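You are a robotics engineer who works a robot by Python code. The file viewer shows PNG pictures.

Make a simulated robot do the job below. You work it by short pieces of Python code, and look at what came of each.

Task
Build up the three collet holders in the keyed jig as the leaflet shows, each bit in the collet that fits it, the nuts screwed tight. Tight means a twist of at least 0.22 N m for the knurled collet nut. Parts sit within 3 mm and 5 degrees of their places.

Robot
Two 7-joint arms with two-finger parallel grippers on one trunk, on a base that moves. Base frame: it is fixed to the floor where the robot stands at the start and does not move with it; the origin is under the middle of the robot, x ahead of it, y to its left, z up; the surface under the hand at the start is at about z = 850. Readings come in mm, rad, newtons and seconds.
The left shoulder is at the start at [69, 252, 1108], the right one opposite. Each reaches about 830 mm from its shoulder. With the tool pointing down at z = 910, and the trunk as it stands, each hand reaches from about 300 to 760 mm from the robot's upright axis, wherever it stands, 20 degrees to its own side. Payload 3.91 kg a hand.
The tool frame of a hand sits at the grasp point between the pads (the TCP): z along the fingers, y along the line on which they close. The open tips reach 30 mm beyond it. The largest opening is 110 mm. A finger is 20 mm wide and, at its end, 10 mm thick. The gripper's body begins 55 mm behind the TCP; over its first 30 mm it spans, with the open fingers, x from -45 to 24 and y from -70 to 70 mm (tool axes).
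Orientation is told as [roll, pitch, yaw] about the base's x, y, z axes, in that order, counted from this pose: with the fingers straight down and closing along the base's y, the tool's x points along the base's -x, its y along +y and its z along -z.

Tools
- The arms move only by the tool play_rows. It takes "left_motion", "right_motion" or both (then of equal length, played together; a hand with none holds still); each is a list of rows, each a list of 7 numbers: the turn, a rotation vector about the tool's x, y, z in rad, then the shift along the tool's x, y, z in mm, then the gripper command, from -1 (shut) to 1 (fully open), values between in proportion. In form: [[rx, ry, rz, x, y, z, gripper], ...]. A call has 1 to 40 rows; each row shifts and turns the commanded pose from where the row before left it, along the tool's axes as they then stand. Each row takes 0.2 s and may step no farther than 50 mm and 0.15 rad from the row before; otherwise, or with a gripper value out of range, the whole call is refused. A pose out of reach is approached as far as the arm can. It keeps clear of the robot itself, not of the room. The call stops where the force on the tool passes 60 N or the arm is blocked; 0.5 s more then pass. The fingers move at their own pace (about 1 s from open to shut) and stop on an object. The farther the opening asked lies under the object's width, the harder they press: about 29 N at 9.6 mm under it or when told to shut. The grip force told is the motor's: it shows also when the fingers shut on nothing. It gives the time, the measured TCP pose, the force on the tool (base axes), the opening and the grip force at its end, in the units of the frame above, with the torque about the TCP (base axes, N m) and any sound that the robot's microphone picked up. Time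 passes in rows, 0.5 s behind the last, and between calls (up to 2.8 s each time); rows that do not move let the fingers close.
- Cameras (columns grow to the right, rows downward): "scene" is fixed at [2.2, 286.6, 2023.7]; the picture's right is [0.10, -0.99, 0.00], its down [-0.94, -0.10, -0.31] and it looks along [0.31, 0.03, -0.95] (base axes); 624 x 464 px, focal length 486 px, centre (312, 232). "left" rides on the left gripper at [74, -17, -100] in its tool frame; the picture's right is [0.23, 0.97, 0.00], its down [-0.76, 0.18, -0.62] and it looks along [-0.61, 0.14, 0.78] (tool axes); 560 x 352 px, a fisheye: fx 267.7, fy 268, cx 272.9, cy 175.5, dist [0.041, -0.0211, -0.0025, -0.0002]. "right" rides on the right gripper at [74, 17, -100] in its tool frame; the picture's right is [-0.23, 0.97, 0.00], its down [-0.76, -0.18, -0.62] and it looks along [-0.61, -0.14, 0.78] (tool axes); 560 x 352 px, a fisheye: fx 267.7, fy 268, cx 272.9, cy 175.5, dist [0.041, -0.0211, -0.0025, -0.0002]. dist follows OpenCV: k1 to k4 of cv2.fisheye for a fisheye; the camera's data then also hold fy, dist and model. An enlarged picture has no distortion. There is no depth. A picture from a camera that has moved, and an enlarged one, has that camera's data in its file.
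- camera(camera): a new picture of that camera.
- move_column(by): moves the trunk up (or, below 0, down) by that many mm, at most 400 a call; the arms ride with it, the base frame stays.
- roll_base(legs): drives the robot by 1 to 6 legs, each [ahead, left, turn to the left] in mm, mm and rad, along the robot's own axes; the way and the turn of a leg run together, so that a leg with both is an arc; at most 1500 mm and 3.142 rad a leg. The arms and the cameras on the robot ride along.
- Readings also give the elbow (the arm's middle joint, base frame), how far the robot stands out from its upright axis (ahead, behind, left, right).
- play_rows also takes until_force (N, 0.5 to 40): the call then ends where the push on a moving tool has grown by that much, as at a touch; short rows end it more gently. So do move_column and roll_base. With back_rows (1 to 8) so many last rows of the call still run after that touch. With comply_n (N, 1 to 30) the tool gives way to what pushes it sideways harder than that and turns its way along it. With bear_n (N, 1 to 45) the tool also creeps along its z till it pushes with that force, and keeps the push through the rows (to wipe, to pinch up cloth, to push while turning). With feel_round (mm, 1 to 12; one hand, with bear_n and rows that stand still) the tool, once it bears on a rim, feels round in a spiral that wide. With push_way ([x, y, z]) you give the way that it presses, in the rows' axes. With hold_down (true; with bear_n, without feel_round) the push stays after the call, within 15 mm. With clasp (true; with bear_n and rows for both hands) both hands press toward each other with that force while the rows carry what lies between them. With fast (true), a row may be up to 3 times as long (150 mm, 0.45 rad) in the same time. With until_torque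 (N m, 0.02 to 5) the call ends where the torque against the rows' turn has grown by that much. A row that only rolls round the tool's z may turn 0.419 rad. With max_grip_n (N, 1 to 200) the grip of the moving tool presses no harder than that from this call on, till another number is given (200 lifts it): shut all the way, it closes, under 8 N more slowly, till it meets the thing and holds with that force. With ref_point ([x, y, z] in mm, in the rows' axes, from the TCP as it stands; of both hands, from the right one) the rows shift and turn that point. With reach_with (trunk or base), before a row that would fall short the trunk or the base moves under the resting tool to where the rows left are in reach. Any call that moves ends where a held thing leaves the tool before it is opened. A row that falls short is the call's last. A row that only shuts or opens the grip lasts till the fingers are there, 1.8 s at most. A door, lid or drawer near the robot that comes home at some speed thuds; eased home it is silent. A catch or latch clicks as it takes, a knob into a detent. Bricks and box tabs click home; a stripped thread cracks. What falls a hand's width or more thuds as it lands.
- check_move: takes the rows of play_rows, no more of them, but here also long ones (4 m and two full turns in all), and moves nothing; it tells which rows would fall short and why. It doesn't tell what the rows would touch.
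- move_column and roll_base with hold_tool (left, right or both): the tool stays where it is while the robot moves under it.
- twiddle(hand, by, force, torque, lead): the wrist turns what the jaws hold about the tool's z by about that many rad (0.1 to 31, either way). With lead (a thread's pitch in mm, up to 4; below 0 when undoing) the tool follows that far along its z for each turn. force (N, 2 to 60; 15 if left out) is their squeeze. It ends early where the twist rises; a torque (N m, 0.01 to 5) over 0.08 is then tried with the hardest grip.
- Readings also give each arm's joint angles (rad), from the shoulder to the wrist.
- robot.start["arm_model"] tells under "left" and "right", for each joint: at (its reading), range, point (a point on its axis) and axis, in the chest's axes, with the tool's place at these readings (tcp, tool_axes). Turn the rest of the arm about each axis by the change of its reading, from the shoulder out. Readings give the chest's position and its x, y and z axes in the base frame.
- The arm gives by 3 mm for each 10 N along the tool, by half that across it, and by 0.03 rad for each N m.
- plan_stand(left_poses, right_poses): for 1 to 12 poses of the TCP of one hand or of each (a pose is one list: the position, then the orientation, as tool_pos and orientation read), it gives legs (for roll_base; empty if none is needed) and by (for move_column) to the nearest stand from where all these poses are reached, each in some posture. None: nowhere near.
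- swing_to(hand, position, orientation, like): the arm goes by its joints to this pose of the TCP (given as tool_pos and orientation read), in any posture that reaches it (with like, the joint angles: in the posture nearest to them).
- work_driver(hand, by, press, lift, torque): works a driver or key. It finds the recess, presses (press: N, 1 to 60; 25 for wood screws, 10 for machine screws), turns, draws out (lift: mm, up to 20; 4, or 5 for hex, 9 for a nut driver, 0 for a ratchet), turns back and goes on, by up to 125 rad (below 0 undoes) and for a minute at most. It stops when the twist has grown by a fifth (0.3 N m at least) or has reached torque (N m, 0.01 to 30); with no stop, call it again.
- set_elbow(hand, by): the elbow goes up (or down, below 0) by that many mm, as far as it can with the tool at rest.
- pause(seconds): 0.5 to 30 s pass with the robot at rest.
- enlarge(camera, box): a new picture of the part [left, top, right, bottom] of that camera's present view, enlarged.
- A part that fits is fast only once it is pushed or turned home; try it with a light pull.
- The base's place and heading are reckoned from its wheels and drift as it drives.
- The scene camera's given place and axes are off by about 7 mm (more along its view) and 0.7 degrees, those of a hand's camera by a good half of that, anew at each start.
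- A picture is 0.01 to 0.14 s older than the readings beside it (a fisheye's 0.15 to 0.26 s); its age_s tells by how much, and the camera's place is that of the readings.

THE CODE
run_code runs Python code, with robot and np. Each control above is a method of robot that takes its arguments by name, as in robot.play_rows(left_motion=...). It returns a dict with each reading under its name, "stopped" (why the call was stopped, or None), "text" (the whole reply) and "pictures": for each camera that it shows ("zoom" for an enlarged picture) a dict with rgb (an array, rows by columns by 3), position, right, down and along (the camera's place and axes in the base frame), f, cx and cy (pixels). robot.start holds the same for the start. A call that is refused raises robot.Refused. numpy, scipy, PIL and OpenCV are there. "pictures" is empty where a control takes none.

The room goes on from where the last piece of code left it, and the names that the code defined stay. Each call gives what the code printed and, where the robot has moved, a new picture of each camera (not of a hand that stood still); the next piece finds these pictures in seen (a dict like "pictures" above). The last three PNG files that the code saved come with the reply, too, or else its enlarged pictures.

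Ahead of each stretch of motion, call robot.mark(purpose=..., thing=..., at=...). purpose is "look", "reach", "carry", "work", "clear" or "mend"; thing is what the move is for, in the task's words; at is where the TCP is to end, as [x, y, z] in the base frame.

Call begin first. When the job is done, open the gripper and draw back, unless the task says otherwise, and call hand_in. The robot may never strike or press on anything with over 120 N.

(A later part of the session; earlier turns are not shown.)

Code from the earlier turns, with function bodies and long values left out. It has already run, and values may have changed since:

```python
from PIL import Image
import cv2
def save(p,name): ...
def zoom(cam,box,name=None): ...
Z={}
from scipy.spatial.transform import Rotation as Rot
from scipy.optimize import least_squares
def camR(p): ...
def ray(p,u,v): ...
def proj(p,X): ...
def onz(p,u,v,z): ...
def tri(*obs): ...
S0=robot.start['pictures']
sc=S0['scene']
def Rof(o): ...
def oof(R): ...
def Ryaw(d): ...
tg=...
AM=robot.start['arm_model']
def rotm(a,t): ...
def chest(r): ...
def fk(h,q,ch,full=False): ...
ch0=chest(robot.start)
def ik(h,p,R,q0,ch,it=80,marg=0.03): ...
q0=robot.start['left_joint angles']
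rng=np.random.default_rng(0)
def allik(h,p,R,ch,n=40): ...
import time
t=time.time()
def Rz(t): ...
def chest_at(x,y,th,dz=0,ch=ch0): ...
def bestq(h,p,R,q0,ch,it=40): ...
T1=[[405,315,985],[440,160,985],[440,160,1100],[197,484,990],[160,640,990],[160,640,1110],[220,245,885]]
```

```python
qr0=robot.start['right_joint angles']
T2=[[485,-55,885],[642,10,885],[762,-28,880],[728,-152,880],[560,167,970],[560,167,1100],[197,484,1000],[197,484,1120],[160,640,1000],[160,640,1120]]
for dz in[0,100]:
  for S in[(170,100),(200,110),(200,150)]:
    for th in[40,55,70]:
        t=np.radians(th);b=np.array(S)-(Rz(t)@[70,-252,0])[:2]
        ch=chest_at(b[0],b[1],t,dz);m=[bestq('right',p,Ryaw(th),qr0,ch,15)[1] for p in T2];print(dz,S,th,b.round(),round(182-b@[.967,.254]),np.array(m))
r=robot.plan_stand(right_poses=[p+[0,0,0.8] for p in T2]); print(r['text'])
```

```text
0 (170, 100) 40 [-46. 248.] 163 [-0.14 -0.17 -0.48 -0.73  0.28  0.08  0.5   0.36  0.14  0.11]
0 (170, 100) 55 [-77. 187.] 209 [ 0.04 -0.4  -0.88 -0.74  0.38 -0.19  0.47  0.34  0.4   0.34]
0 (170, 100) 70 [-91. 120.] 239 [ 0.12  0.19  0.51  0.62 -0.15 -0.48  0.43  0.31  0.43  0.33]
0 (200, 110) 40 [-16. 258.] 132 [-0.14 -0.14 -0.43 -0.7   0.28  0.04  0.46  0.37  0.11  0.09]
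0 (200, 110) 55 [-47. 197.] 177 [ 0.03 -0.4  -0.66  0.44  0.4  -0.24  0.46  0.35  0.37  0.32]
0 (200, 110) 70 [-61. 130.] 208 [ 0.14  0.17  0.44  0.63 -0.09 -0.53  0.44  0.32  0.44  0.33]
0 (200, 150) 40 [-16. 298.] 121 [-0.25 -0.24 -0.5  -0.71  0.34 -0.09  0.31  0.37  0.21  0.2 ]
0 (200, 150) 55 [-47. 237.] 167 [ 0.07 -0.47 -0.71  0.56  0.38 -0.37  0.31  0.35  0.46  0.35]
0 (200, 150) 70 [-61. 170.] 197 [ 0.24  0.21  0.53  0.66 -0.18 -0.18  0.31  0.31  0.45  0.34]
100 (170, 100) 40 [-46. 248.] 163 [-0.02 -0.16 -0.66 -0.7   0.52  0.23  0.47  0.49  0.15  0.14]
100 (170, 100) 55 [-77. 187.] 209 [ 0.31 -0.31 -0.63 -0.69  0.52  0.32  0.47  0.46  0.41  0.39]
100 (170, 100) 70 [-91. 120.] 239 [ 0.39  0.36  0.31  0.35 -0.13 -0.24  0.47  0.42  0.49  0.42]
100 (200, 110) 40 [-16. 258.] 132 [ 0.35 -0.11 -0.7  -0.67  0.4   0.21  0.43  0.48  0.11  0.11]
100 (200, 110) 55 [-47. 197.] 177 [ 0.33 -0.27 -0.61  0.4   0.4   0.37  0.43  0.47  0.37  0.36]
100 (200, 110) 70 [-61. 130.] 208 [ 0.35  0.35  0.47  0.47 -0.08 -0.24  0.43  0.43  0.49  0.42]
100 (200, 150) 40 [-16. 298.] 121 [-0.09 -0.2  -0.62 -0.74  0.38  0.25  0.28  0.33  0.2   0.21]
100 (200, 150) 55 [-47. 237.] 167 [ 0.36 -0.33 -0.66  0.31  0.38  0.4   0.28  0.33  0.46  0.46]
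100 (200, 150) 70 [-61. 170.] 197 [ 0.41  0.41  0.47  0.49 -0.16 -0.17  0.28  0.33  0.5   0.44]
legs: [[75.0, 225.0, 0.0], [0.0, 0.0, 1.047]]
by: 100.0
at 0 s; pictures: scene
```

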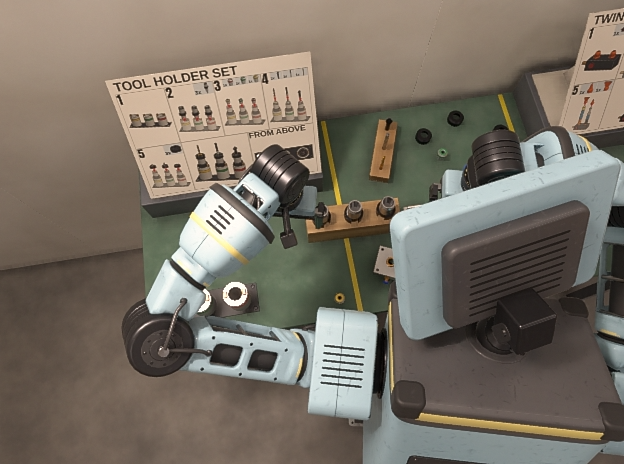

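```python
def seedR(p,ch):
    S=ch[0]+ch[1]@np.array([20,-252,0.]);th=np.arctan2(ch[1][1,0],ch[1][0,0]);d=np.array(p[:2])-S[:2];D=min(np.linalg.norm(d),640)
    a=np.arccos(D/665);out=th-np.arctan2(d[1],d[0])+a
    return np.array([2.15,np.clip(out,-.3,2.4),-1.6,np.clip(2*a+.1,.2,2.4),-1.5,1.45,0.])
for dz in[100]:
  for S in[(170,100),(200,110),(200,150)]:
    for th in[45,55,65]:
        t=np.radians(th);b=np.array(S)-(Rz(t)@[70,-252,0])[:2]
        ch=chest_at(b[0],b[1],t,dz);m=[];q2=[];yw=[]
        for p in T2:
            s=seedR(p,ch);y=np.degrees(oof(fk('right',s,ch)[1])[2]);q,mm,el=bestq('right',p,Ryaw(y),s,ch,10);m.append(mm);q2.append(q[1]);yw.append(round(y+np.degrees(q[6])))
        print(dz,S,th,b.round(),round(182-b@[.967,.254]),np.array(m),np.array(q2),yw)
```

```text
100 (170, 100) 45 [-58. 229.] 180 [0.43 0.75 0.68 0.59 0.52 0.21 0.47 0.47 0.23 0.23] [ 2.14  1.67  1.3   1.45  1.55  1.53  0.24  0.26 -0.17 -0.18] [-136, -142, -171, -188, -109, -109, -32, -36, -49, -52]
100 (170, 100) 55 [-77. 187.] 209 [0.31 0.68 0.68 0.51 0.52 0.25 0.47 0.46 0.4  0.39] [ 2.26  1.83  1.46  1.59  1.73  1.72  0.42  0.42  0.   -0.01] [-135, -142, -173, -190, -109, -109, -32, -35, -49, -52]
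100 (170, 100) 65 [-88. 143.] 231 [0.23 0.56 0.54 0.27 0.52 0.35 0.47 0.44 0.54 0.42] [2.33 2.01 1.6  1.9  1.9  1.93 0.59 0.59 0.18 0.16] [-134, -142, -175, -185, -109, -110, -32, -35, -49, -52]
100 (200, 110) 45 [-28. 239.] 148 [0.35 0.73 0.78 0.62 0.4  0.21 0.43 0.48 0.2  0.19] [ 2.21  1.75  1.44  1.6   1.62  1.6   0.18  0.2  -0.2  -0.21] [-136, -139, -165, -182, -106, -106, -26, -30, -44, -47]
100 (200, 110) 55 [-47. 197.] 177 [0.27 0.64 0.65 0.44 0.4  0.29 0.43 0.47 0.37 0.36] [ 2.3   1.92  1.6   1.76  1.79  1.8   0.36  0.37 -0.03 -0.04] [-133, -139, -166, -182, -106, -106, -26, -30, -44, -47]
100 (200, 110) 65 [-58. 153.] 199 [0.23 0.47 0.5  0.43 0.4  0.37 0.43 0.45 0.54 0.43] [2.33 2.1  1.77 2.   1.96 2.01 0.53 0.53 0.14 0.13] [-131, -139, -166, -180, -106, -107, -26, -29, -44, -47]
100 (200, 150) 45 [-28. 279.] 138 [0.31 0.7  0.75 0.58 0.38 0.25 0.28 0.33 0.29 0.29] [ 2.25  1.81  1.46  1.55  1.73  1.73  0.24  0.27 -0.12 -0.11] [-144, -146, -172, 167, -112, -112, -21, -25, -38, -41]
100 (200, 150) 55 [-47. 237.] 167 [0.23 0.58 0.6  0.36 0.38 0.35 0.28 0.33 0.46 0.45] [2.33 1.99 1.62 1.69 1.91 1.94 0.42 0.44 0.06 0.06] [-143, -146, -173, 165, -112, -113, -21, -25, -38, -41]
100 (200, 150) 65 [-58. 193.] 189 [0.25 0.41 0.41 0.4  0.38 0.4  0.28 0.33 0.55 0.44] [2.31 2.16 1.79 2.   2.08 2.13 0.6  0.6  0.23 0.22] [-149, -146, -173, 171, -112, -114, -21, -24, -38, -40]
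at 0 s; pictures: none, as the robot has not moved
```

```python
def cam(c): return robot.camera(camera=c)['pictures'][c]
def zat(c,X,half,name=None,base=None):
    # enlarged picture about the 3D point X, about 2*half mm wide
    p=base if base is not None else cam(c)
    X=np.array(X,float);uv=proj(p,X)[0];d=np.linalg.norm(X-p['position']);s=half*p['f']/d
    a=624/464 if c=='scene' else 1
    H,W=p['rgb'].shape[:2]
    box=[max(0,uv[0]-s*a),max(0,uv[1]-s),min(W,uv[0]+s*a),min(H,uv[1]+s)]
    z=zoom(c,box,name);z['cam']=c;return z
def sheet(ps,name,cols=3,scale=1):
    ims=[np.asarray(p['rgb'] if isinstance(p,dict) else p).astype(np.uint8) for p in ps]
    H=max(i.shape[0] for i in ims);W=max(i.shape[1] for i in ims);cols=min(cols,len(ims));rows=-(-len(ims)//cols)
    out=np.zeros((rows*H,cols*W,3),np.uint8)
    for k,i in enumerate(ims): out[k//cols*H:k//cols*H+i.shape[0],k%cols*W:k%cols*W+i.shape[1]]=i
    if scale!=1: out=cv2.resize(out,None,fx=scale,fy=scale,interpolation=cv2.INTER_AREA)
    Image.fromarray(out).save(name)
V={}
V['0_hL']=zat('left',[402,314,980],45);V['0_hR']=zat('left',[436,159,980],45);V['0r_hL']=zat('right',[402,314,980],45);V['0r_hM']=zat('right',[419,236,980],45)
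robot.mark(purpose='reach',thing='collet holders',at=[402,314,1060])
r=robot.move_column(by=100);print(r['text'])
sheet([V[k] for k in['0_hL','0_hR','0r_hL','0r_hM']],'a.png',2)
```

```text
time: 1.8
left_tool_pos: [322.1, 373.6, 1253.4]
left_orientation: [0.001, 0.003, 0.002]
left_wrist_force: [0.5, 1.3, 0.1]
left_torque: [-0.04, -0.03, 0.02]
left_finger_gap: 109.9
left_finger_force: 0.1
left_joint angles: [0.354, 2.168, 0.33, 2.051, 2.279, -1.604, 0.576]
left_elbow: [50.3, 522.8, 1416.2]
right_tool_pos: [364.0, 47.4, 1280.9]
right_orientation: [-0.002, 0.0, 0.003]
right_wrist_force: [-0.8, 0.1, 0.5]
right_torque: [0.0, 0.01, -0.01]
right_finger_gap: 109.8
right_finger_force: 0.1
right_joint angles: [2.175, 0.01, -1.14, 1.494, -1.262, 2.009, -1.52]
right_elbow: [346.7, -226.7, 1331.5]
trunk travel left (down, up): [-473.0, 41.0]
robot x, y, heading: [0.1, -0.4, -0.001]
stands out: [431.0, 280.0, 603.0, 317.0]
chest position: [17.0, 1.2, 1223.3]
chest axes: [[0.9577, -0.0001, -0.2879], [0.0001, 1.0, -0.0002], [0.2879, 0.0001, 0.9577]]
at 2 s; pictures: scene, right, left, a.png
```

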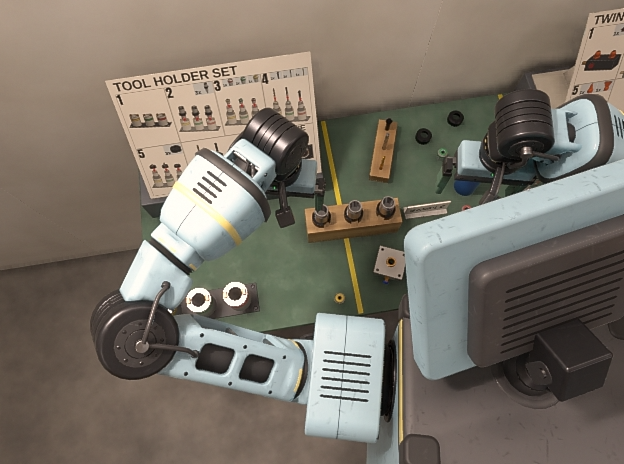

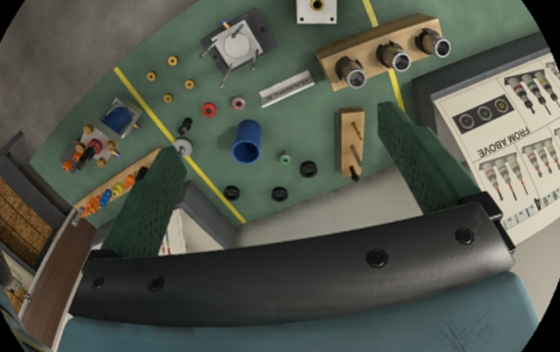

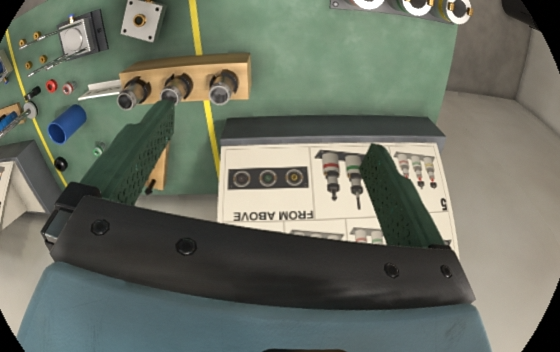

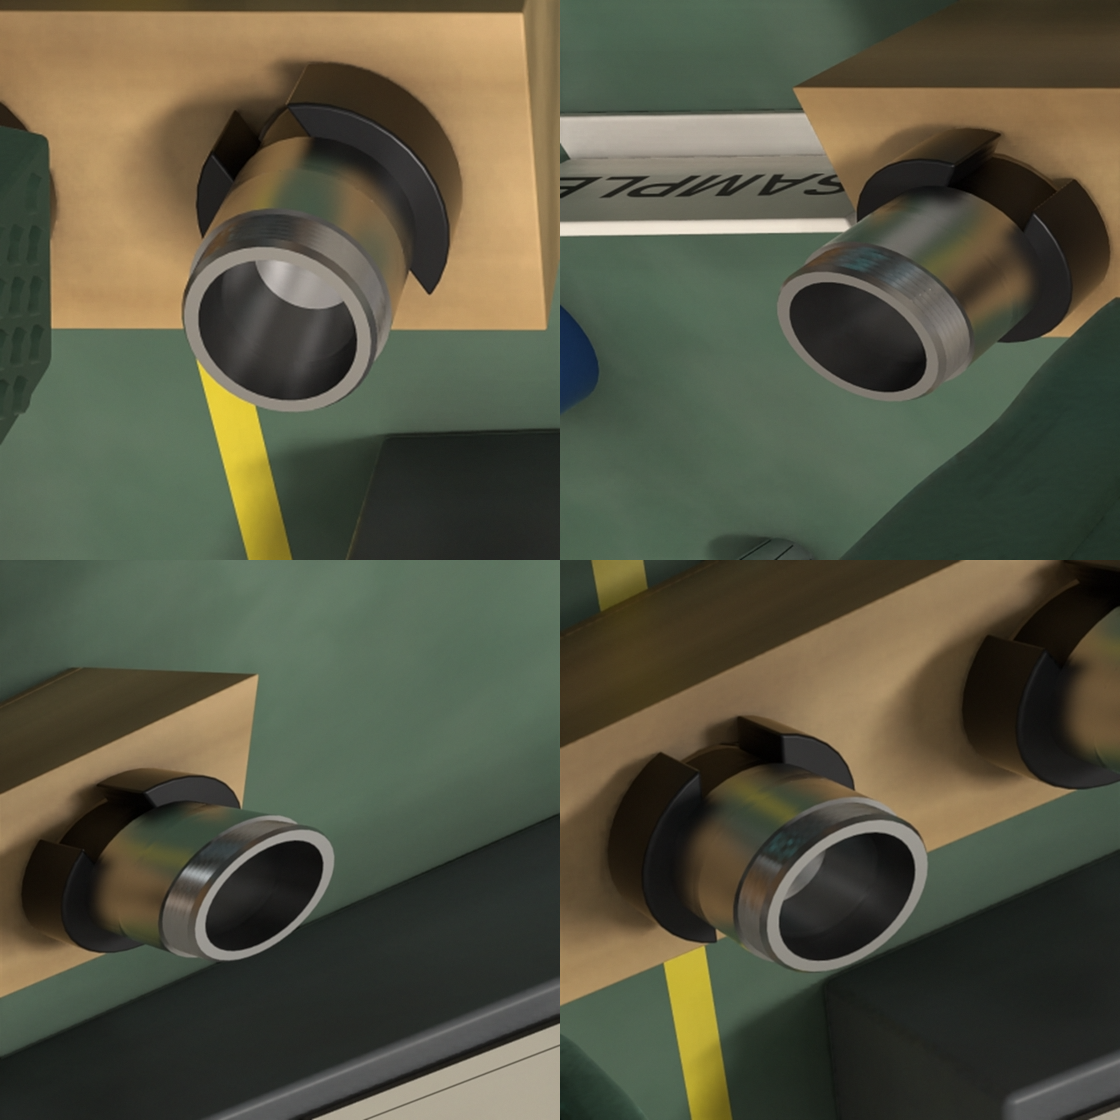

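```python
last=r;ch1=chest(r)
HP={'hL':[402,314,985],'hM':[419,236,985],'hR':[436,159,985]}
for k,X in HP.items():
    V['1_'+k]=zat('left',X,45);V['1r_'+k]=zat('right',X,45);V['s_'+k]=zat('scene',np.array(X)+[-5,-12,0],55)
V['s_jR']=zat('scene',[200,478,940],60);V['s_jG']=zat('scene',[180,556,940],60)
sheet([V[a+k] for a in['1_','1r_','s_'] for k in HP],'a.png',3)
sheet([V['s_jR'],V['s_jG']],'b.png',2)
print({k:(round(v['f']),v['along']) for k,v in V.items()})
```

```text
{'0_hL': (1792, array([ 0.61,  0.14, -0.78])), '0_hR': (1404, array([ 0.61,  0.14, -0.78])), '0r_hL': (1000, array([ 0.61, -0.14, -0.78])), '0r_hM': (1357, array([ 0.61, -0.14, -0.78])), '1_hL': (2089, array([ 0.6 ,  0.14, -0.78])), '1r_hL': (1475, array([ 0.61, -0.14, -0.78])), 's_hL': (4697, array([ 0.31,  0.03, -0.95])), '1_hM': (2042, array([ 0.6 ,  0.14, -0.78])), '1r_hM': (1851, array([ 0.61, -0.14, -0.78])), 's_hM': (4664, array([ 0.31,  0.03, -0.95])), '1_hR': (1834, array([ 0.6 ,  0.14, -0.78])), '1r_hR': (2089, array([ 0.61, -0.14, -0.78])), 's_hR': (4796, array([ 0.31,  0.03, -0.95])), 's_jR': (4331, array([ 0.31,  0.03, -0.95])), 's_jG': (4331, array([ 0.31,  0.03, -0.95]))}
at 2 s; pictures: a.png, b.png
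```

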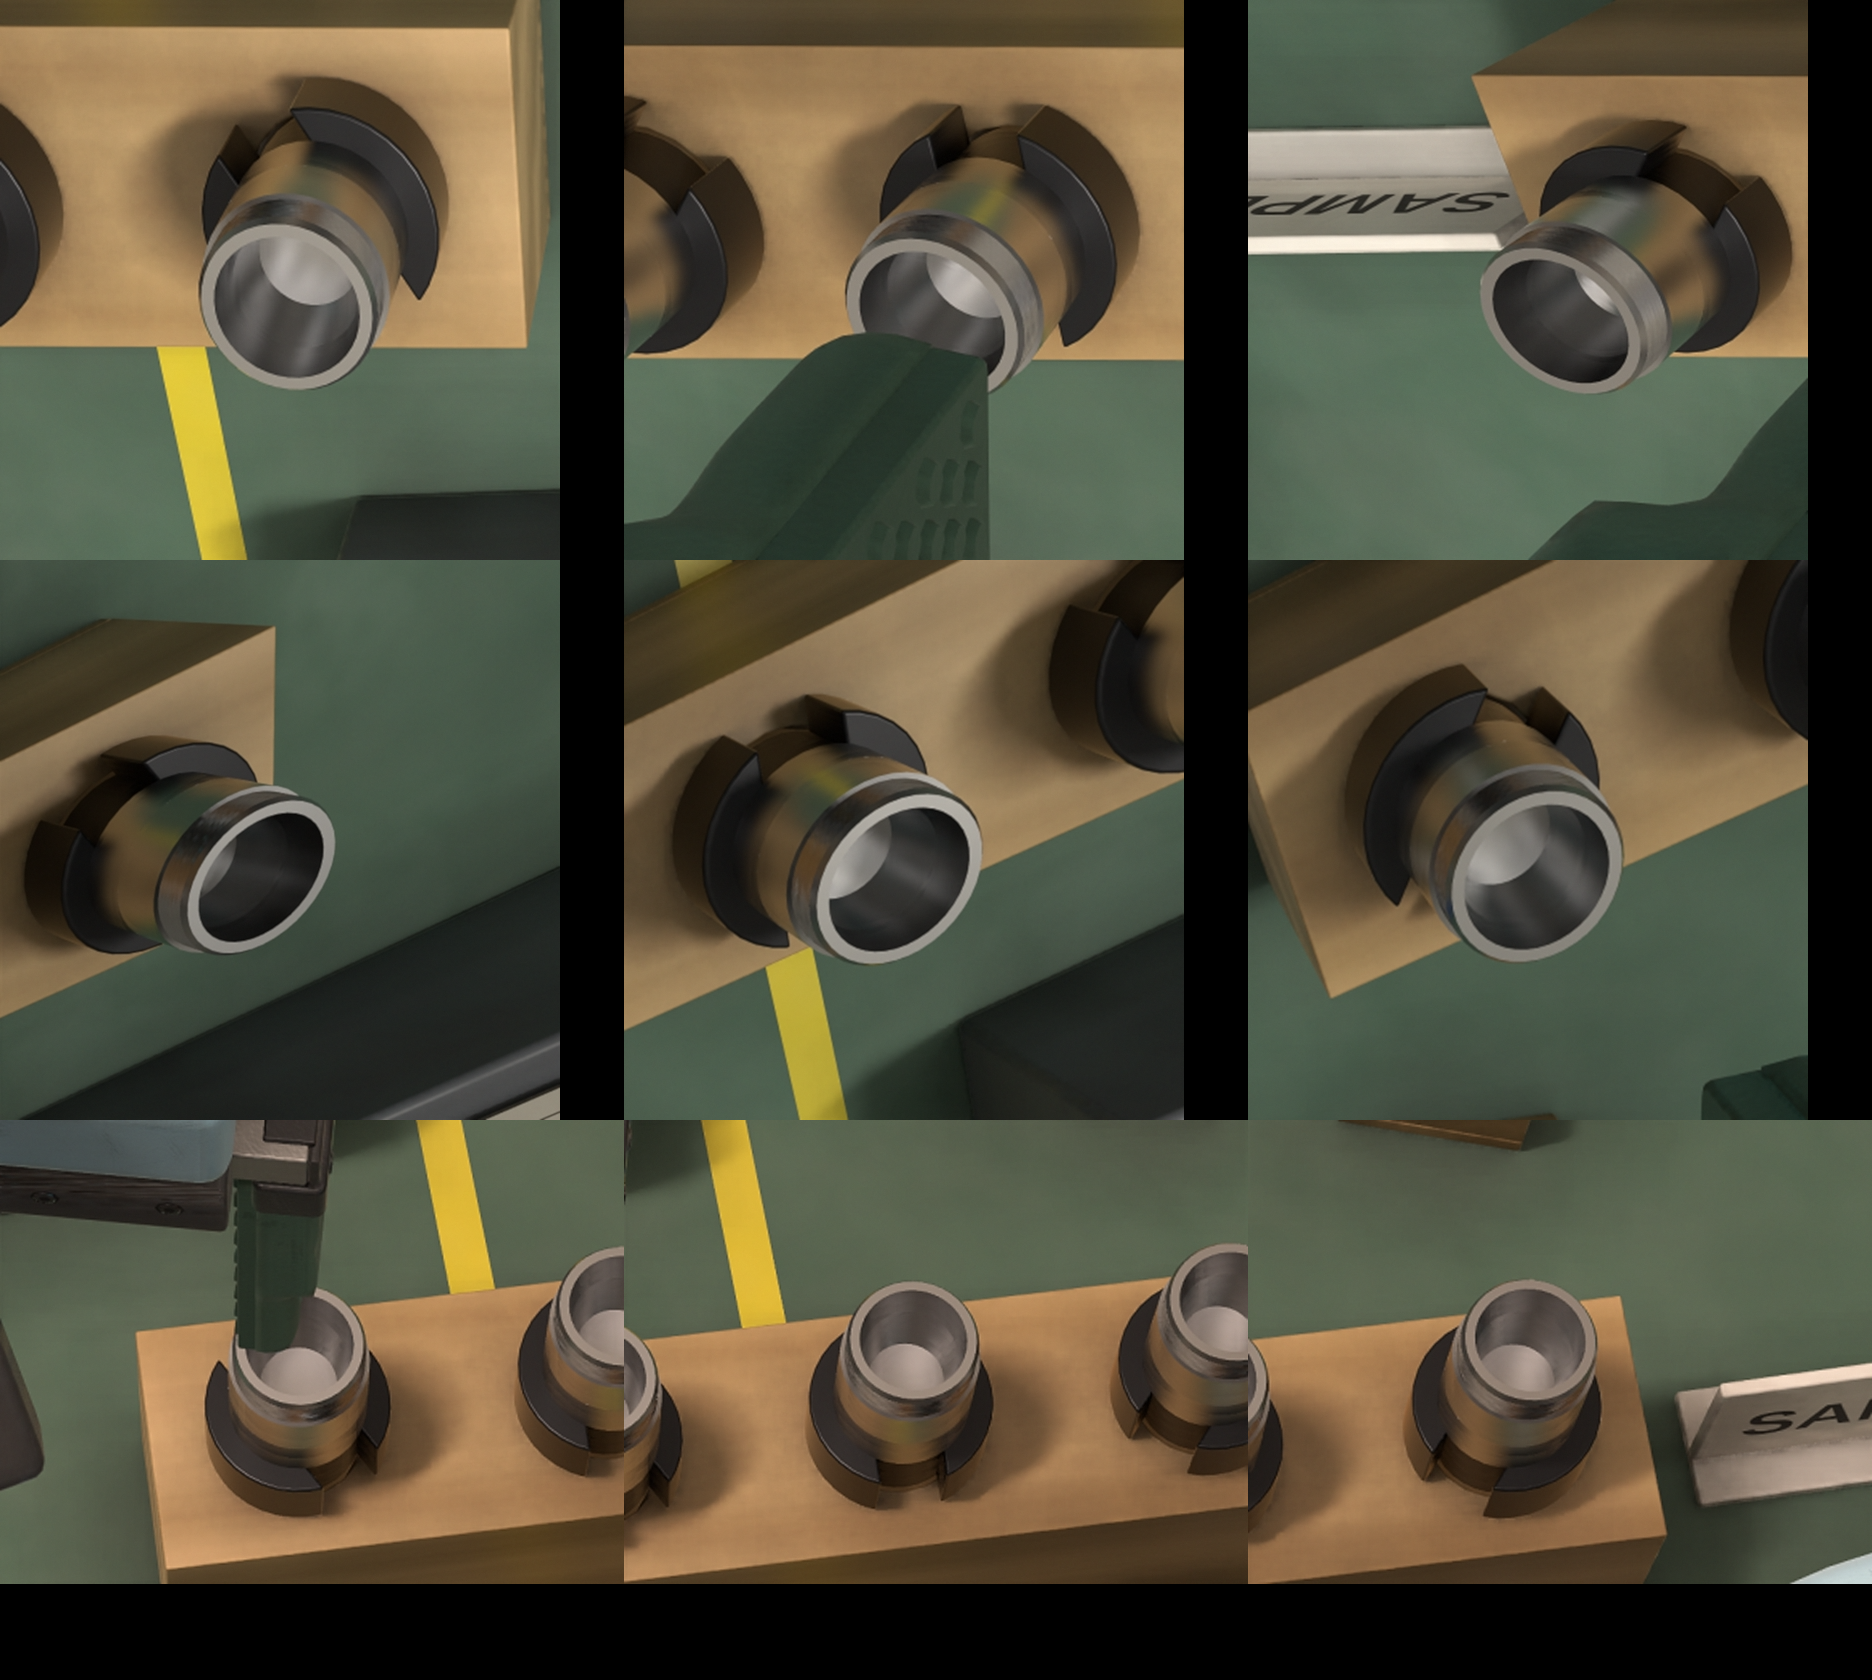

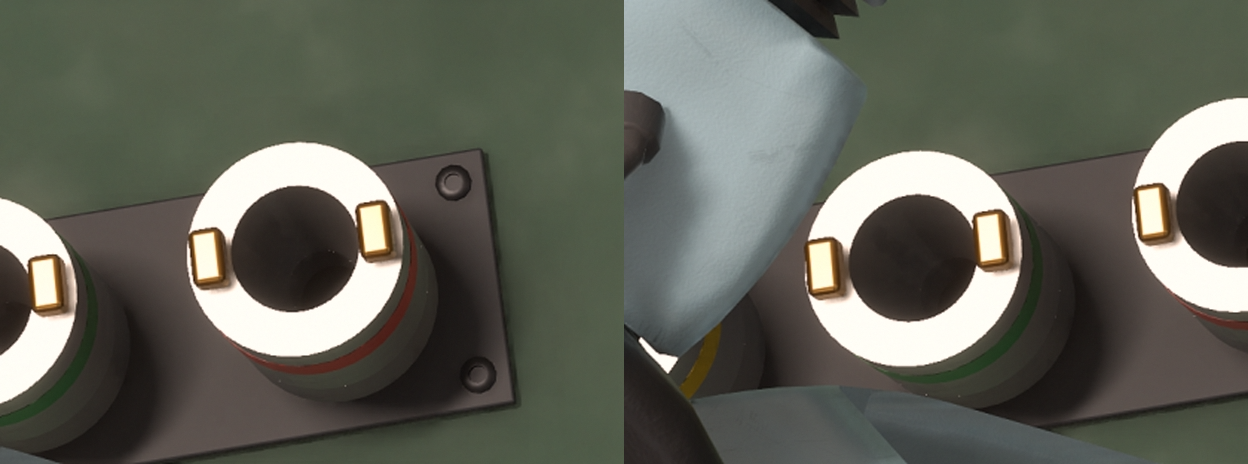

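```python
from scipy.ndimage import map_coordinates,gaussian_filter,gaussian_filter1d
def rays(p,uv):
    uv=np.atleast_2d(uv);d=np.c_[(uv[:,0]-p['cx'])/p['f'],(uv[:,1]-p['cy'])/p.get('fy',p['f']),np.ones(len(uv))]@camR(p).T
    return d
def onzs(p,uv,z):
    d=rays(p,uv);return p['position']+d*((z-p['position'][2])/d[:,2])[:,None]
def circ(c,r,n=90,a0=0,a1=2*np.pi):
    a=np.linspace(a0,a1,n,endpoint=False);return np.array(c,float)+np.c_[r*np.cos(a),r*np.sin(a),0*a]
def fitcirc(p,c,r,sign,w=1.5,chan=None,arc=(0,2*np.pi),fixr=False,tol=0.2):
    # sign>0: brighter outward, <0 darker outward, 0 any colour change
    im=np.asarray(p['rgb'],float)
    chs=[im[...,i] for i in range(3)] if sign==0 and chan is None else [im.mean(2) if chan is None else im@np.array(chan,float)]
    chs=[gaussian_filter(g,0.8) for g in chs];c=np.array(c,float);H,W=chs[0].shape
    a=np.linspace(arc[0],arc[1],120,endpoint=False);U=np.c_[np.cos(a),np.sin(a),0*a];rg=np.random.default_rng(1)
    for ww in[w,min(w,0.9),min(w,0.6)]:
        rr=r+np.arange(-ww,ww+1e-6,0.03)
        X=c+U[:,None,:]*rr[None,:,None];uv=proj(p,X.reshape(-1,3)).reshape(len(a),len(rr),2)
        G=[gaussian_filter1d(map_coordinates(g,[uv[...,1]-PO,uv[...,0]-PO],order=1,mode='nearest'),3,axis=1,order=1,mode='nearest') for g in chs]
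        G=np.sqrt(sum(g*g for g in G)) if sign==0 else G[0]*sign
        j=G.argmax(1);i=np.arange(len(a));s=G[i,j];E=uv[i,j];P=X[i,j][:,:2]
        ok=(j>1)&(j<len(rr)-2)&(s>0.2*np.percentile(s,70))&(E[:,0]>2)&(E[:,0]<W-2)&(E[:,1]>2)&(E[:,1]<H-2)
        P,E,s=P[ok],E[ok],s[ok];best=None
        for _ in range(200):
            k=rg.choice(len(P),3,replace=False)
            try: x=np.linalg.solve(np.c_[2*(P[k]-c[:2]),np.ones(3)],((P[k]-c[:2])**2).sum(1))
            except Exception: continue
            r2=np.sqrt(max(x[2]+x[0]**2+x[1]**2,0))
            if abs(r2-r)>(0.3 if fixr else ww): continue
            inl=abs(np.linalg.norm(P-c[:2]-x[:2],axis=1)-r2)<tol
            if best is None or np.sqrt(s[inl]).sum()>np.sqrt(s[best]).sum(): best=inl
        P,E=P[best],E[best]
        o=least_squares(lambda x:np.r_[np.linalg.norm(P-x[:2],axis=1)-x[2],(x[2]-r)*(1e3 if fixr else 0)],[c[0],c[1],r]);c[:2]=o.x[:2];r=o.x[2]
    return dict(c=c,r=r,E=E,n=len(E),rms=np.sqrt(np.mean(o.fun**2)))
PO=0.5
def draw(p,curves=(),pts=()):
    im=np.ascontiguousarray(np.asarray(p['rgb']).astype(np.uint8)).copy()
    for C in curves:
        uv=proj(p,C)-PO;cv2.polylines(im,[(uv*16).round().astype(np.int32)],True,(255,0,255),1,cv2.LINE_AA,4)
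    for E in pts:
        for e in np.atleast_2d(E): cv2.circle(im,tuple(((e-PO)*16).round().astype(int).tolist()),16,(0,255,255),-1,cv2.LINE_AA,4)
    return im
OBS=[] # (picture, pose id, stand, point name, radius name or None, pixels)
init={'0_hL':(277,329),'0_hR':(299,337),'0r_hL':(264,334),'0r_hM':(287,335),'1_hL':(287,307),'1_hM':(306,320),'1_hR':(312,321),'1r_hL':(261,317),'1r_hM':(275,319),'1r_hR':(288,317),'s_hL':(303,226),'s_hM':(288,219),'s_hR':(284,218)}
ims=[]
for k,uv in init.items():
    p=V[k];c=onz(p,*uv,990)
    f1=fitcirc(p,c,12.3,+1,1.5);f2=fitcirc(p,f1['c'],f1['r']*1.17,0,0.7)
    print(k,f1['c'],round(f1['r'],2),f1['n'],round(f1['rms'],3),f2['c'],round(f2['r'],2),f2['n'])
    OBS.append((p,k.split('_')[0],0,k[-2:],'hin',f1['E']));OBS.append((p,k.split('_')[0],0,k[-2:],'hout',f2['E']))
    ims.append(draw(p,[],[f1['E'],f2['E']]))
sheet(ims,'a.png',4,0.8)
```

```text
0_hL [403.43 313.34 990.  ] 12.99 97 0.016 [403.42 313.34 990.  ] 15.26 114
0_hR [439.04 160.51 990.  ] 12.98 120 0.023 [439.04 160.5  990.  ] 15.27 120
0r_hL [405.24 316.51 990.  ] 12.99 120 0.046 [405.25 316.52 990.  ] 15.37 120
0r_hM [423.08 239.86 990.  ] 13.05 119 0.028 [423.08 239.87 990.  ] 15.39 120
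1_hL [403.25 314.01 990.  ] 12.87 96 0.023 [403.25 314.02 990.  ] 15.11 114
1_hM [420.69 238.29 990.  ] 12.87 63 0.039 [420.71 238.26 990.  ] 15.15 80
1_hR [438.1  162.57 990.  ] 12.86 106 0.026 [438.1  162.54 990.  ] 15.12 118
1r_hL [403.73 314.52 990.  ] 12.87 120 0.035 [403.73 314.52 990.  ] 15.2 120
1r_hM [421.27 238.55 990.  ] 12.93 103 0.027 [421.27 238.55 990.  ] 15.23 120
1r_hR [438.74 162.31 990.  ] 12.97 99 0.025 [438.75 162.31 990.  ] 15.24 120
s_hL [396.76 304.77 990.  ] 12.76 64 0.04 [396.75 304.79 990.  ] 14.99 85
s_hM [414.24 229.8  990.  ] 12.75 98 0.043 [414.21 229.81 990.  ] 14.97 118
s_hR [431.75 154.64 990.  ] 12.79 90 0.041 [431.75 154.67 990.  ] 14.99 111
at 2 s; pictures: a.png
```

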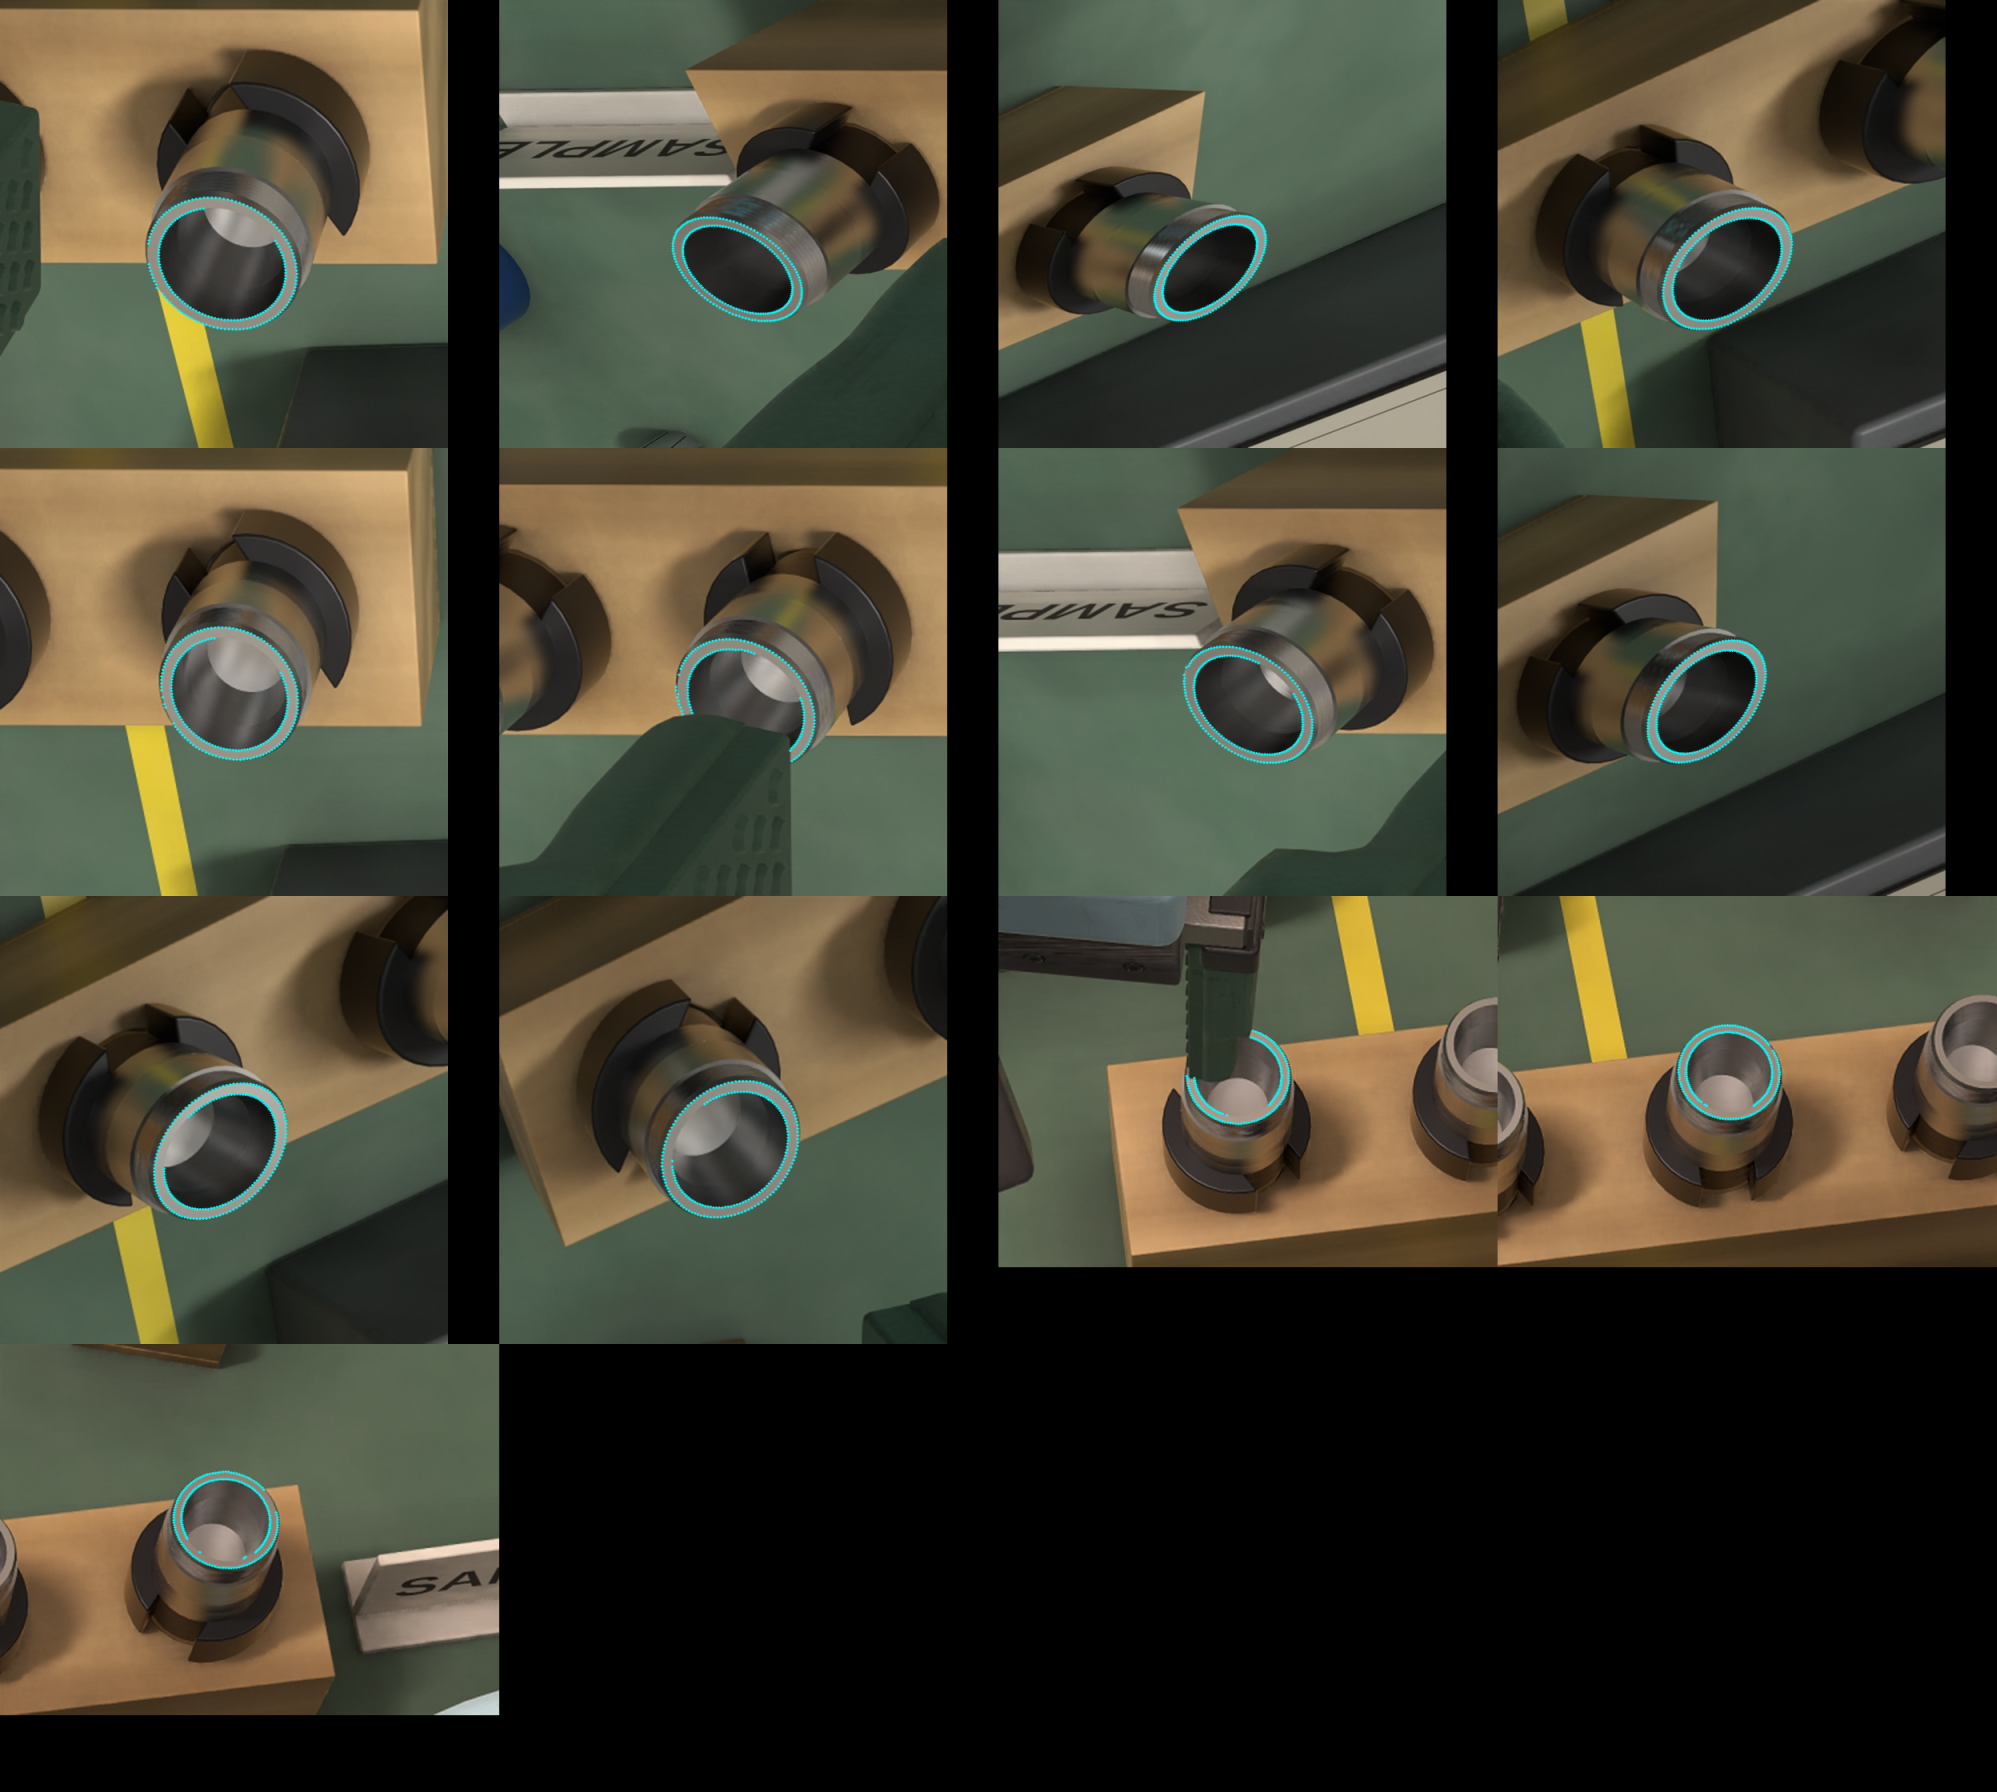

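```python
PAR={};PRI={}
def par(n,v,s):
    if n not in PAR: PAR[n]=np.array(v,float).ravel();PRI[n]=(PAR[n].copy(),np.ones(len(PAR[n]))*s)
for c in['left','right']: par('cam_'+c,np.zeros(6),[2.5]*3+[0.005]*3)
par('cam_scene',np.zeros(6),[6,6,10]+[0.01]*3)
par('stand0',np.zeros(3),[1e-2,1e-2,1e-5])
par('r_hin',[12.7],1);par('r_hout',[15],1)
ZG={}
def point(n,X,zg=None,s=20):
    ZG[n]=zg or n;par('xy_'+n,X[:2],s);par('z_'+ZG[n],[X[2]],s)
def P3(n,P=None):
    P=P or PAR;return np.r_[P['xy_'+n],P['z_'+ZG[n]]]
for k in HP: point(k,np.array(HP[k])+[0,0,8],'rack')
def corr(p,pid=None,stand=None,P=None):
    # picture data with the camera's true place; with stand: in the world frame, else in the frame of the readings
    P=P or PAR;x=P['cam_'+p['cam']];R=camR(p);o=p['position']+R@x[:3];R=R@Rot.from_rotvec(x[3:]).as_matrix()
    if p['cam']!='scene':
        if pid is not None and 'pose_'+pid in P:
            y=P['pose_'+pid];t=o+R[:,2]*125;D=Rot.from_rotvec(y[3:]).as_matrix();o=t+D@(o-t)+y[:3];R=D@R
        if stand is not None:
            s=P['stand%d'%stand];D=Rz(s[2]);o=D@o+[s[0],s[1],0];R=D@R
    q=dict(p);q.update(position=o,right=R[:,0],down=R[:,1],along=R[:,2]);return q
def w2s(X,stand):
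    s=PAR['stand%d'%stand];return Rz(-s[2])@(np.array(X,float)-[s[0],s[1],0])
def s2w(X,stand):
    s=PAR['stand%d'%stand];return Rz(s[2])@np.array(X,float)+[s[0],s[1],0]
def obsres(o,P):
    p,pid,st,n,rn,E=o;q=corr(p,pid,st,P);c=P3(n,P);d=np.linalg.norm(c-q['position'])/min(p['f'],1700 if p['cam']!='scene' else 2900)
    X=onzs(q,E,c[2])
    if rn is None: return (X[0,:2]-c[:2])/(d*1.5)
    return (np.linalg.norm(X[:,:2]-c[:2],axis=1)-P['r_'+rn][0])/(d*0.15*np.sqrt(len(E)))
def bundle(its=6,show=True):
    for o in OBS:
        if o[0]['cam']!='scene': par('pose_'+o[1],np.zeros(6),[0.3]*3+[0.0012]*3)
    names=list(PAR);idx={};k=0
    for n in names: idx[n]=np.arange(k,k+len(PAR[n]));k+=len(PAR[n])
    sg=np.concatenate([PRI[n][1] for n in names]);x0=np.concatenate([PRI[n][0] for n in names])
    for it in range(its):
        x=np.concatenate([PAR[n] for n in names]);H=np.diag(1/sg**2);g=(x-x0)/sg**2;cs=[]
        for o in OBS:
            dep=['cam_'+o[0]['cam'],'xy_'+o[3],'z_'+ZG[o[3]]]+(['r_'+o[4]] if o[4] else [])+(['pose_'+o[1],'stand%d'%o[2]] if o[0]['cam']!='scene' else [])
            r0=obsres(o,PAR);J=[];I=[]
            for n in dep:
                for j in range(len(PAR[n])):
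                    h=1e-6 if PRI[n][1][j]<0.1 else 1e-3;PAR[n][j]+=h;J.append((obsres(o,PAR)-r0)/h);PAR[n][j]-=h;I.append(idx[n][j])
            J=np.array(J).T;c=r0@r0;cs.append(c);w=1 if it<1 else min(1,3/np.sqrt(c+1e-9));H[np.ix_(I,I)]+=w*J.T@J;g[I]+=w*J.T@r0
        x=x-np.linalg.solve(H,g)
        for n in names: PAR[n]=x[idx[n]].copy()
    sd=np.sqrt(np.diag(np.linalg.inv(H)));global SD;SD={n:sd[idx[n]] for n in names}
    print('bad',[(o[1],o[3],o[4],round(np.sqrt(c),1)) for o,c in zip(OBS,cs) if c>12])
    if show:
        for n in names:
            if n[:3]=='cam': print(n,PAR[n]*[1,1,1,1e3,1e3,1e3],SD[n]*[1,1,1,1e3,1e3,1e3])
            elif n[:5]=='stand': print(n,PAR[n]*[1,1,1e3])
        print({n:round(float(PAR[n][0]),2) for n in names if n[:2]=='r_'})
bundle()
for k in HP: print(k,P3(k),SD['xy_'+k],SD['z_rack'])
C=lambda k:corr(V[k],k.split('_')[0],0)
sl={'hL':[[('1_hL',236,124),('1r_hL',40,260),('s_hL',377,353)],[('1_hL',303,78),('1r_hL',103,194),('s_hL',322,395)]],
'hM':[[('1_hM',335,105),('1r_hM',100,176),('s_hM',318,381)],[('1_hM',423,105),('1r_hM',181,135),('s_hM',253,388)]],
'hR':[[('1_hR',437,127),('1r_hR',216,104),('s_hR',236,397)],[('1_hR',510,175),('1r_hR',296,127),('s_hR',178,361)]]}
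for k in sl:
    a,b=[tri(*[(C(o[0]),o[1],o[2]) for o in s]) for s in sl[k]];m=(a[0]+b[0])/2;d=P3(k)-m;e=b[0]-a[0]
    print(k,a,b,'w',np.linalg.norm(e),'yaw',np.degrees(np.arctan2(d[1],d[0])),np.degrees(np.arctan2(e[1],e[0]))-90)
print('flange top',tri((C('1_hL'),290,110),(C('1r_hL'),148,202)))
```

```text
bad []
cam_left [-2.59  0.96 -1.33  0.85 -0.53  0.86] [1.83 1.85 1.79 2.36 2.48 2.71]
cam_right [ 2.11 -2.15  0.52  1.37  3.57  0.96] [1.85 1.85 1.79 2.41 2.73 2.77]
cam_scene [-0.07 -1.89  3.95  4.58 -6.06  2.59] [4.74 4.64 3.63 4.35 4.44 3.18]
stand0 [-0. -0.  0.]
{'r_hin': 12.61, 'r_hout': 14.84}
hL [399.78 311.91 998.85] [1.95 1.85] [2.29]
hM [416.92 237.69 998.85] [1.95 1.82] [2.29]
hR [433.99 163.4  998.85] [1.98 1.85] [2.29]
hL (array([390.21, 291.47, 941.  ]), array([0.24, 0.28, 0.48])) (array([378.24, 303.56, 942.3 ]), array([0.14, 0.16, 0.15])) w 17.062618444384988 yaw 42.80286589507366 44.70972170514062
hM (array([398.39, 224.81, 941.32]), array([0.13, 0.07, 0.08])) (array([394.85, 240.94, 940.61]), array([0.37, 0.23, 0.56])) w 16.530881133073724 yaw 13.343216867164573 12.371532191895724
hR (array([411.46, 165.16, 941.4 ]), array([0.21, 0.17, 0.07])) (array([418.73, 179.79, 942.03]), array([0.34, 0.17, 0.39])) w 16.3525788819708 yaw -25.659406738952722 -26.422422346741627
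flange top (array([378.55, 304.08, 961.06]), array([0.12, 0.12]))
at 2 s; pictures: none, as the robot has not moved
```

```python
L1=(-155,-100,-0.17)
ch=chest_at(*L1,0,ch1);print(np.array([bestq('left',p,Ryaw(0),last['left_joint angles'],ch,15)[1] for p in T1]))
def leg_to(x,y,th):
    x0,y0,t0=last['robot x, y, heading'];d=(Rz(-t0)@[x-x0,y-y0,0])[:2];t=th-t0
    Vm=np.array([[np.sin(t)/t,-(1-np.cos(t))/t],[(1-np.cos(t))/t,np.sin(t)/t]]) if abs(t)>1e-4 else np.eye(2)
    return [float(v) for v in np.linalg.solve(Vm,d)]+[float(t)]
robot.mark(purpose='reach',thing='first collet holder',at=[400,312,1060])
last=robot.roll_base(legs=[leg_to(*L1)]);print(last['text'])
```

```text
[0.44 0.2  0.25 0.58 0.66 0.48 0.31]
time: 3.8
left_tool_pos: [222.9, 216.8, 1254.7]
left_orientation: [-0.001, -0.001, -0.168]
left_wrist_force: [0.3, 0.5, 0.5]
left_torque: [0.04, 0.0, -0.02]
left_finger_gap: 109.9
left_finger_force: 0.0
left_joint angles: [0.358, 2.168, 0.33, 2.051, 2.279, -1.606, 0.576]
left_elbow: [-18.5, 407.1, 1412.4]
right_tool_pos: [208.3, -111.9, 1282.4]
right_orientation: [0.001, -0.003, -0.168]
right_wrist_force: [-0.9, -0.9, 0.7]
right_torque: [-0.01, -0.01, 0.03]
right_finger_gap: 109.8
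right_finger_force: 0.1
right_joint angles: [2.178, 0.01, -1.138, 1.494, -1.26, 2.011, -1.518]
right_elbow: [147.6, -381.1, 1332.5]
trunk travel left (down, up): [-473.0, 42.0]
robot x, y, heading: [-156.3, -98.3, -0.17]
stands out: [429.0, 280.0, 602.0, 318.0]
chest position: [-139.8, -100.8, 1222.6]
chest axes: [[0.9446, -0.1605, -0.2863], [0.1677, 0.9858, 0.0006], [0.2821, -0.0486, 0.9581]]
at 4 s; pictures: scene, right, left
```

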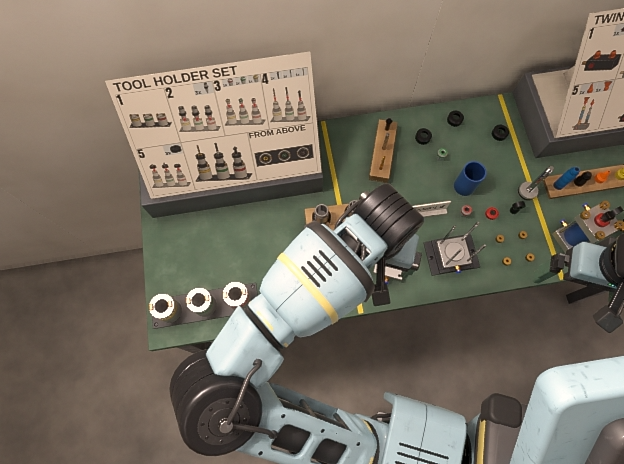

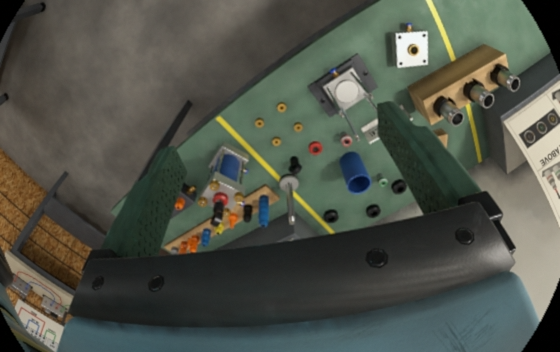

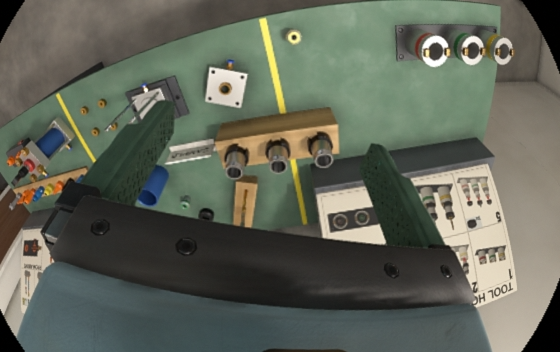

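```python
ST=1;par('stand1',np.zeros(3),[5,5,0.01])
def look(c,X,half,name=None):
    p=cam(c);p['cam']=c;return zat(c,X,half,name,corr(p,None,ST))
G0={'jR':[200,488,940],'jG':[182,566,940],'jY':[164,644,940],'cY':[228,250,900],'cR':[478,-50,900],'cG':[630,12,900],'n1':[684,60,886],'n2':[748,-25,886],'n3':[712,-148,886]}
for k,X in G0.items():
    V['s2_'+k]=look('scene',X,50)
    V['2_'+k]=look('left',X,50);V['2r_'+k]=look('right',X,50) if k[0]!='j' and k!='cY' else None
for k in HP: V['2_'+k]=look('left',P3(k),45);V['2r_'+k]=look('right',P3(k),45)
sheet([V['s2_'+k] for k in G0],'a.png',3,0.8)
sheet([V['2_'+k] for k in ['jR','jG','jY','cY','cG','n1']],'b.png',3,0.8)
sheet([V['2r_'+k] for k in ['cR','cG','n1','n2','n3','hR']],'c.png',3,0.8)
```

```text
at 4 s; pictures: a.png, b.png, c.png
```

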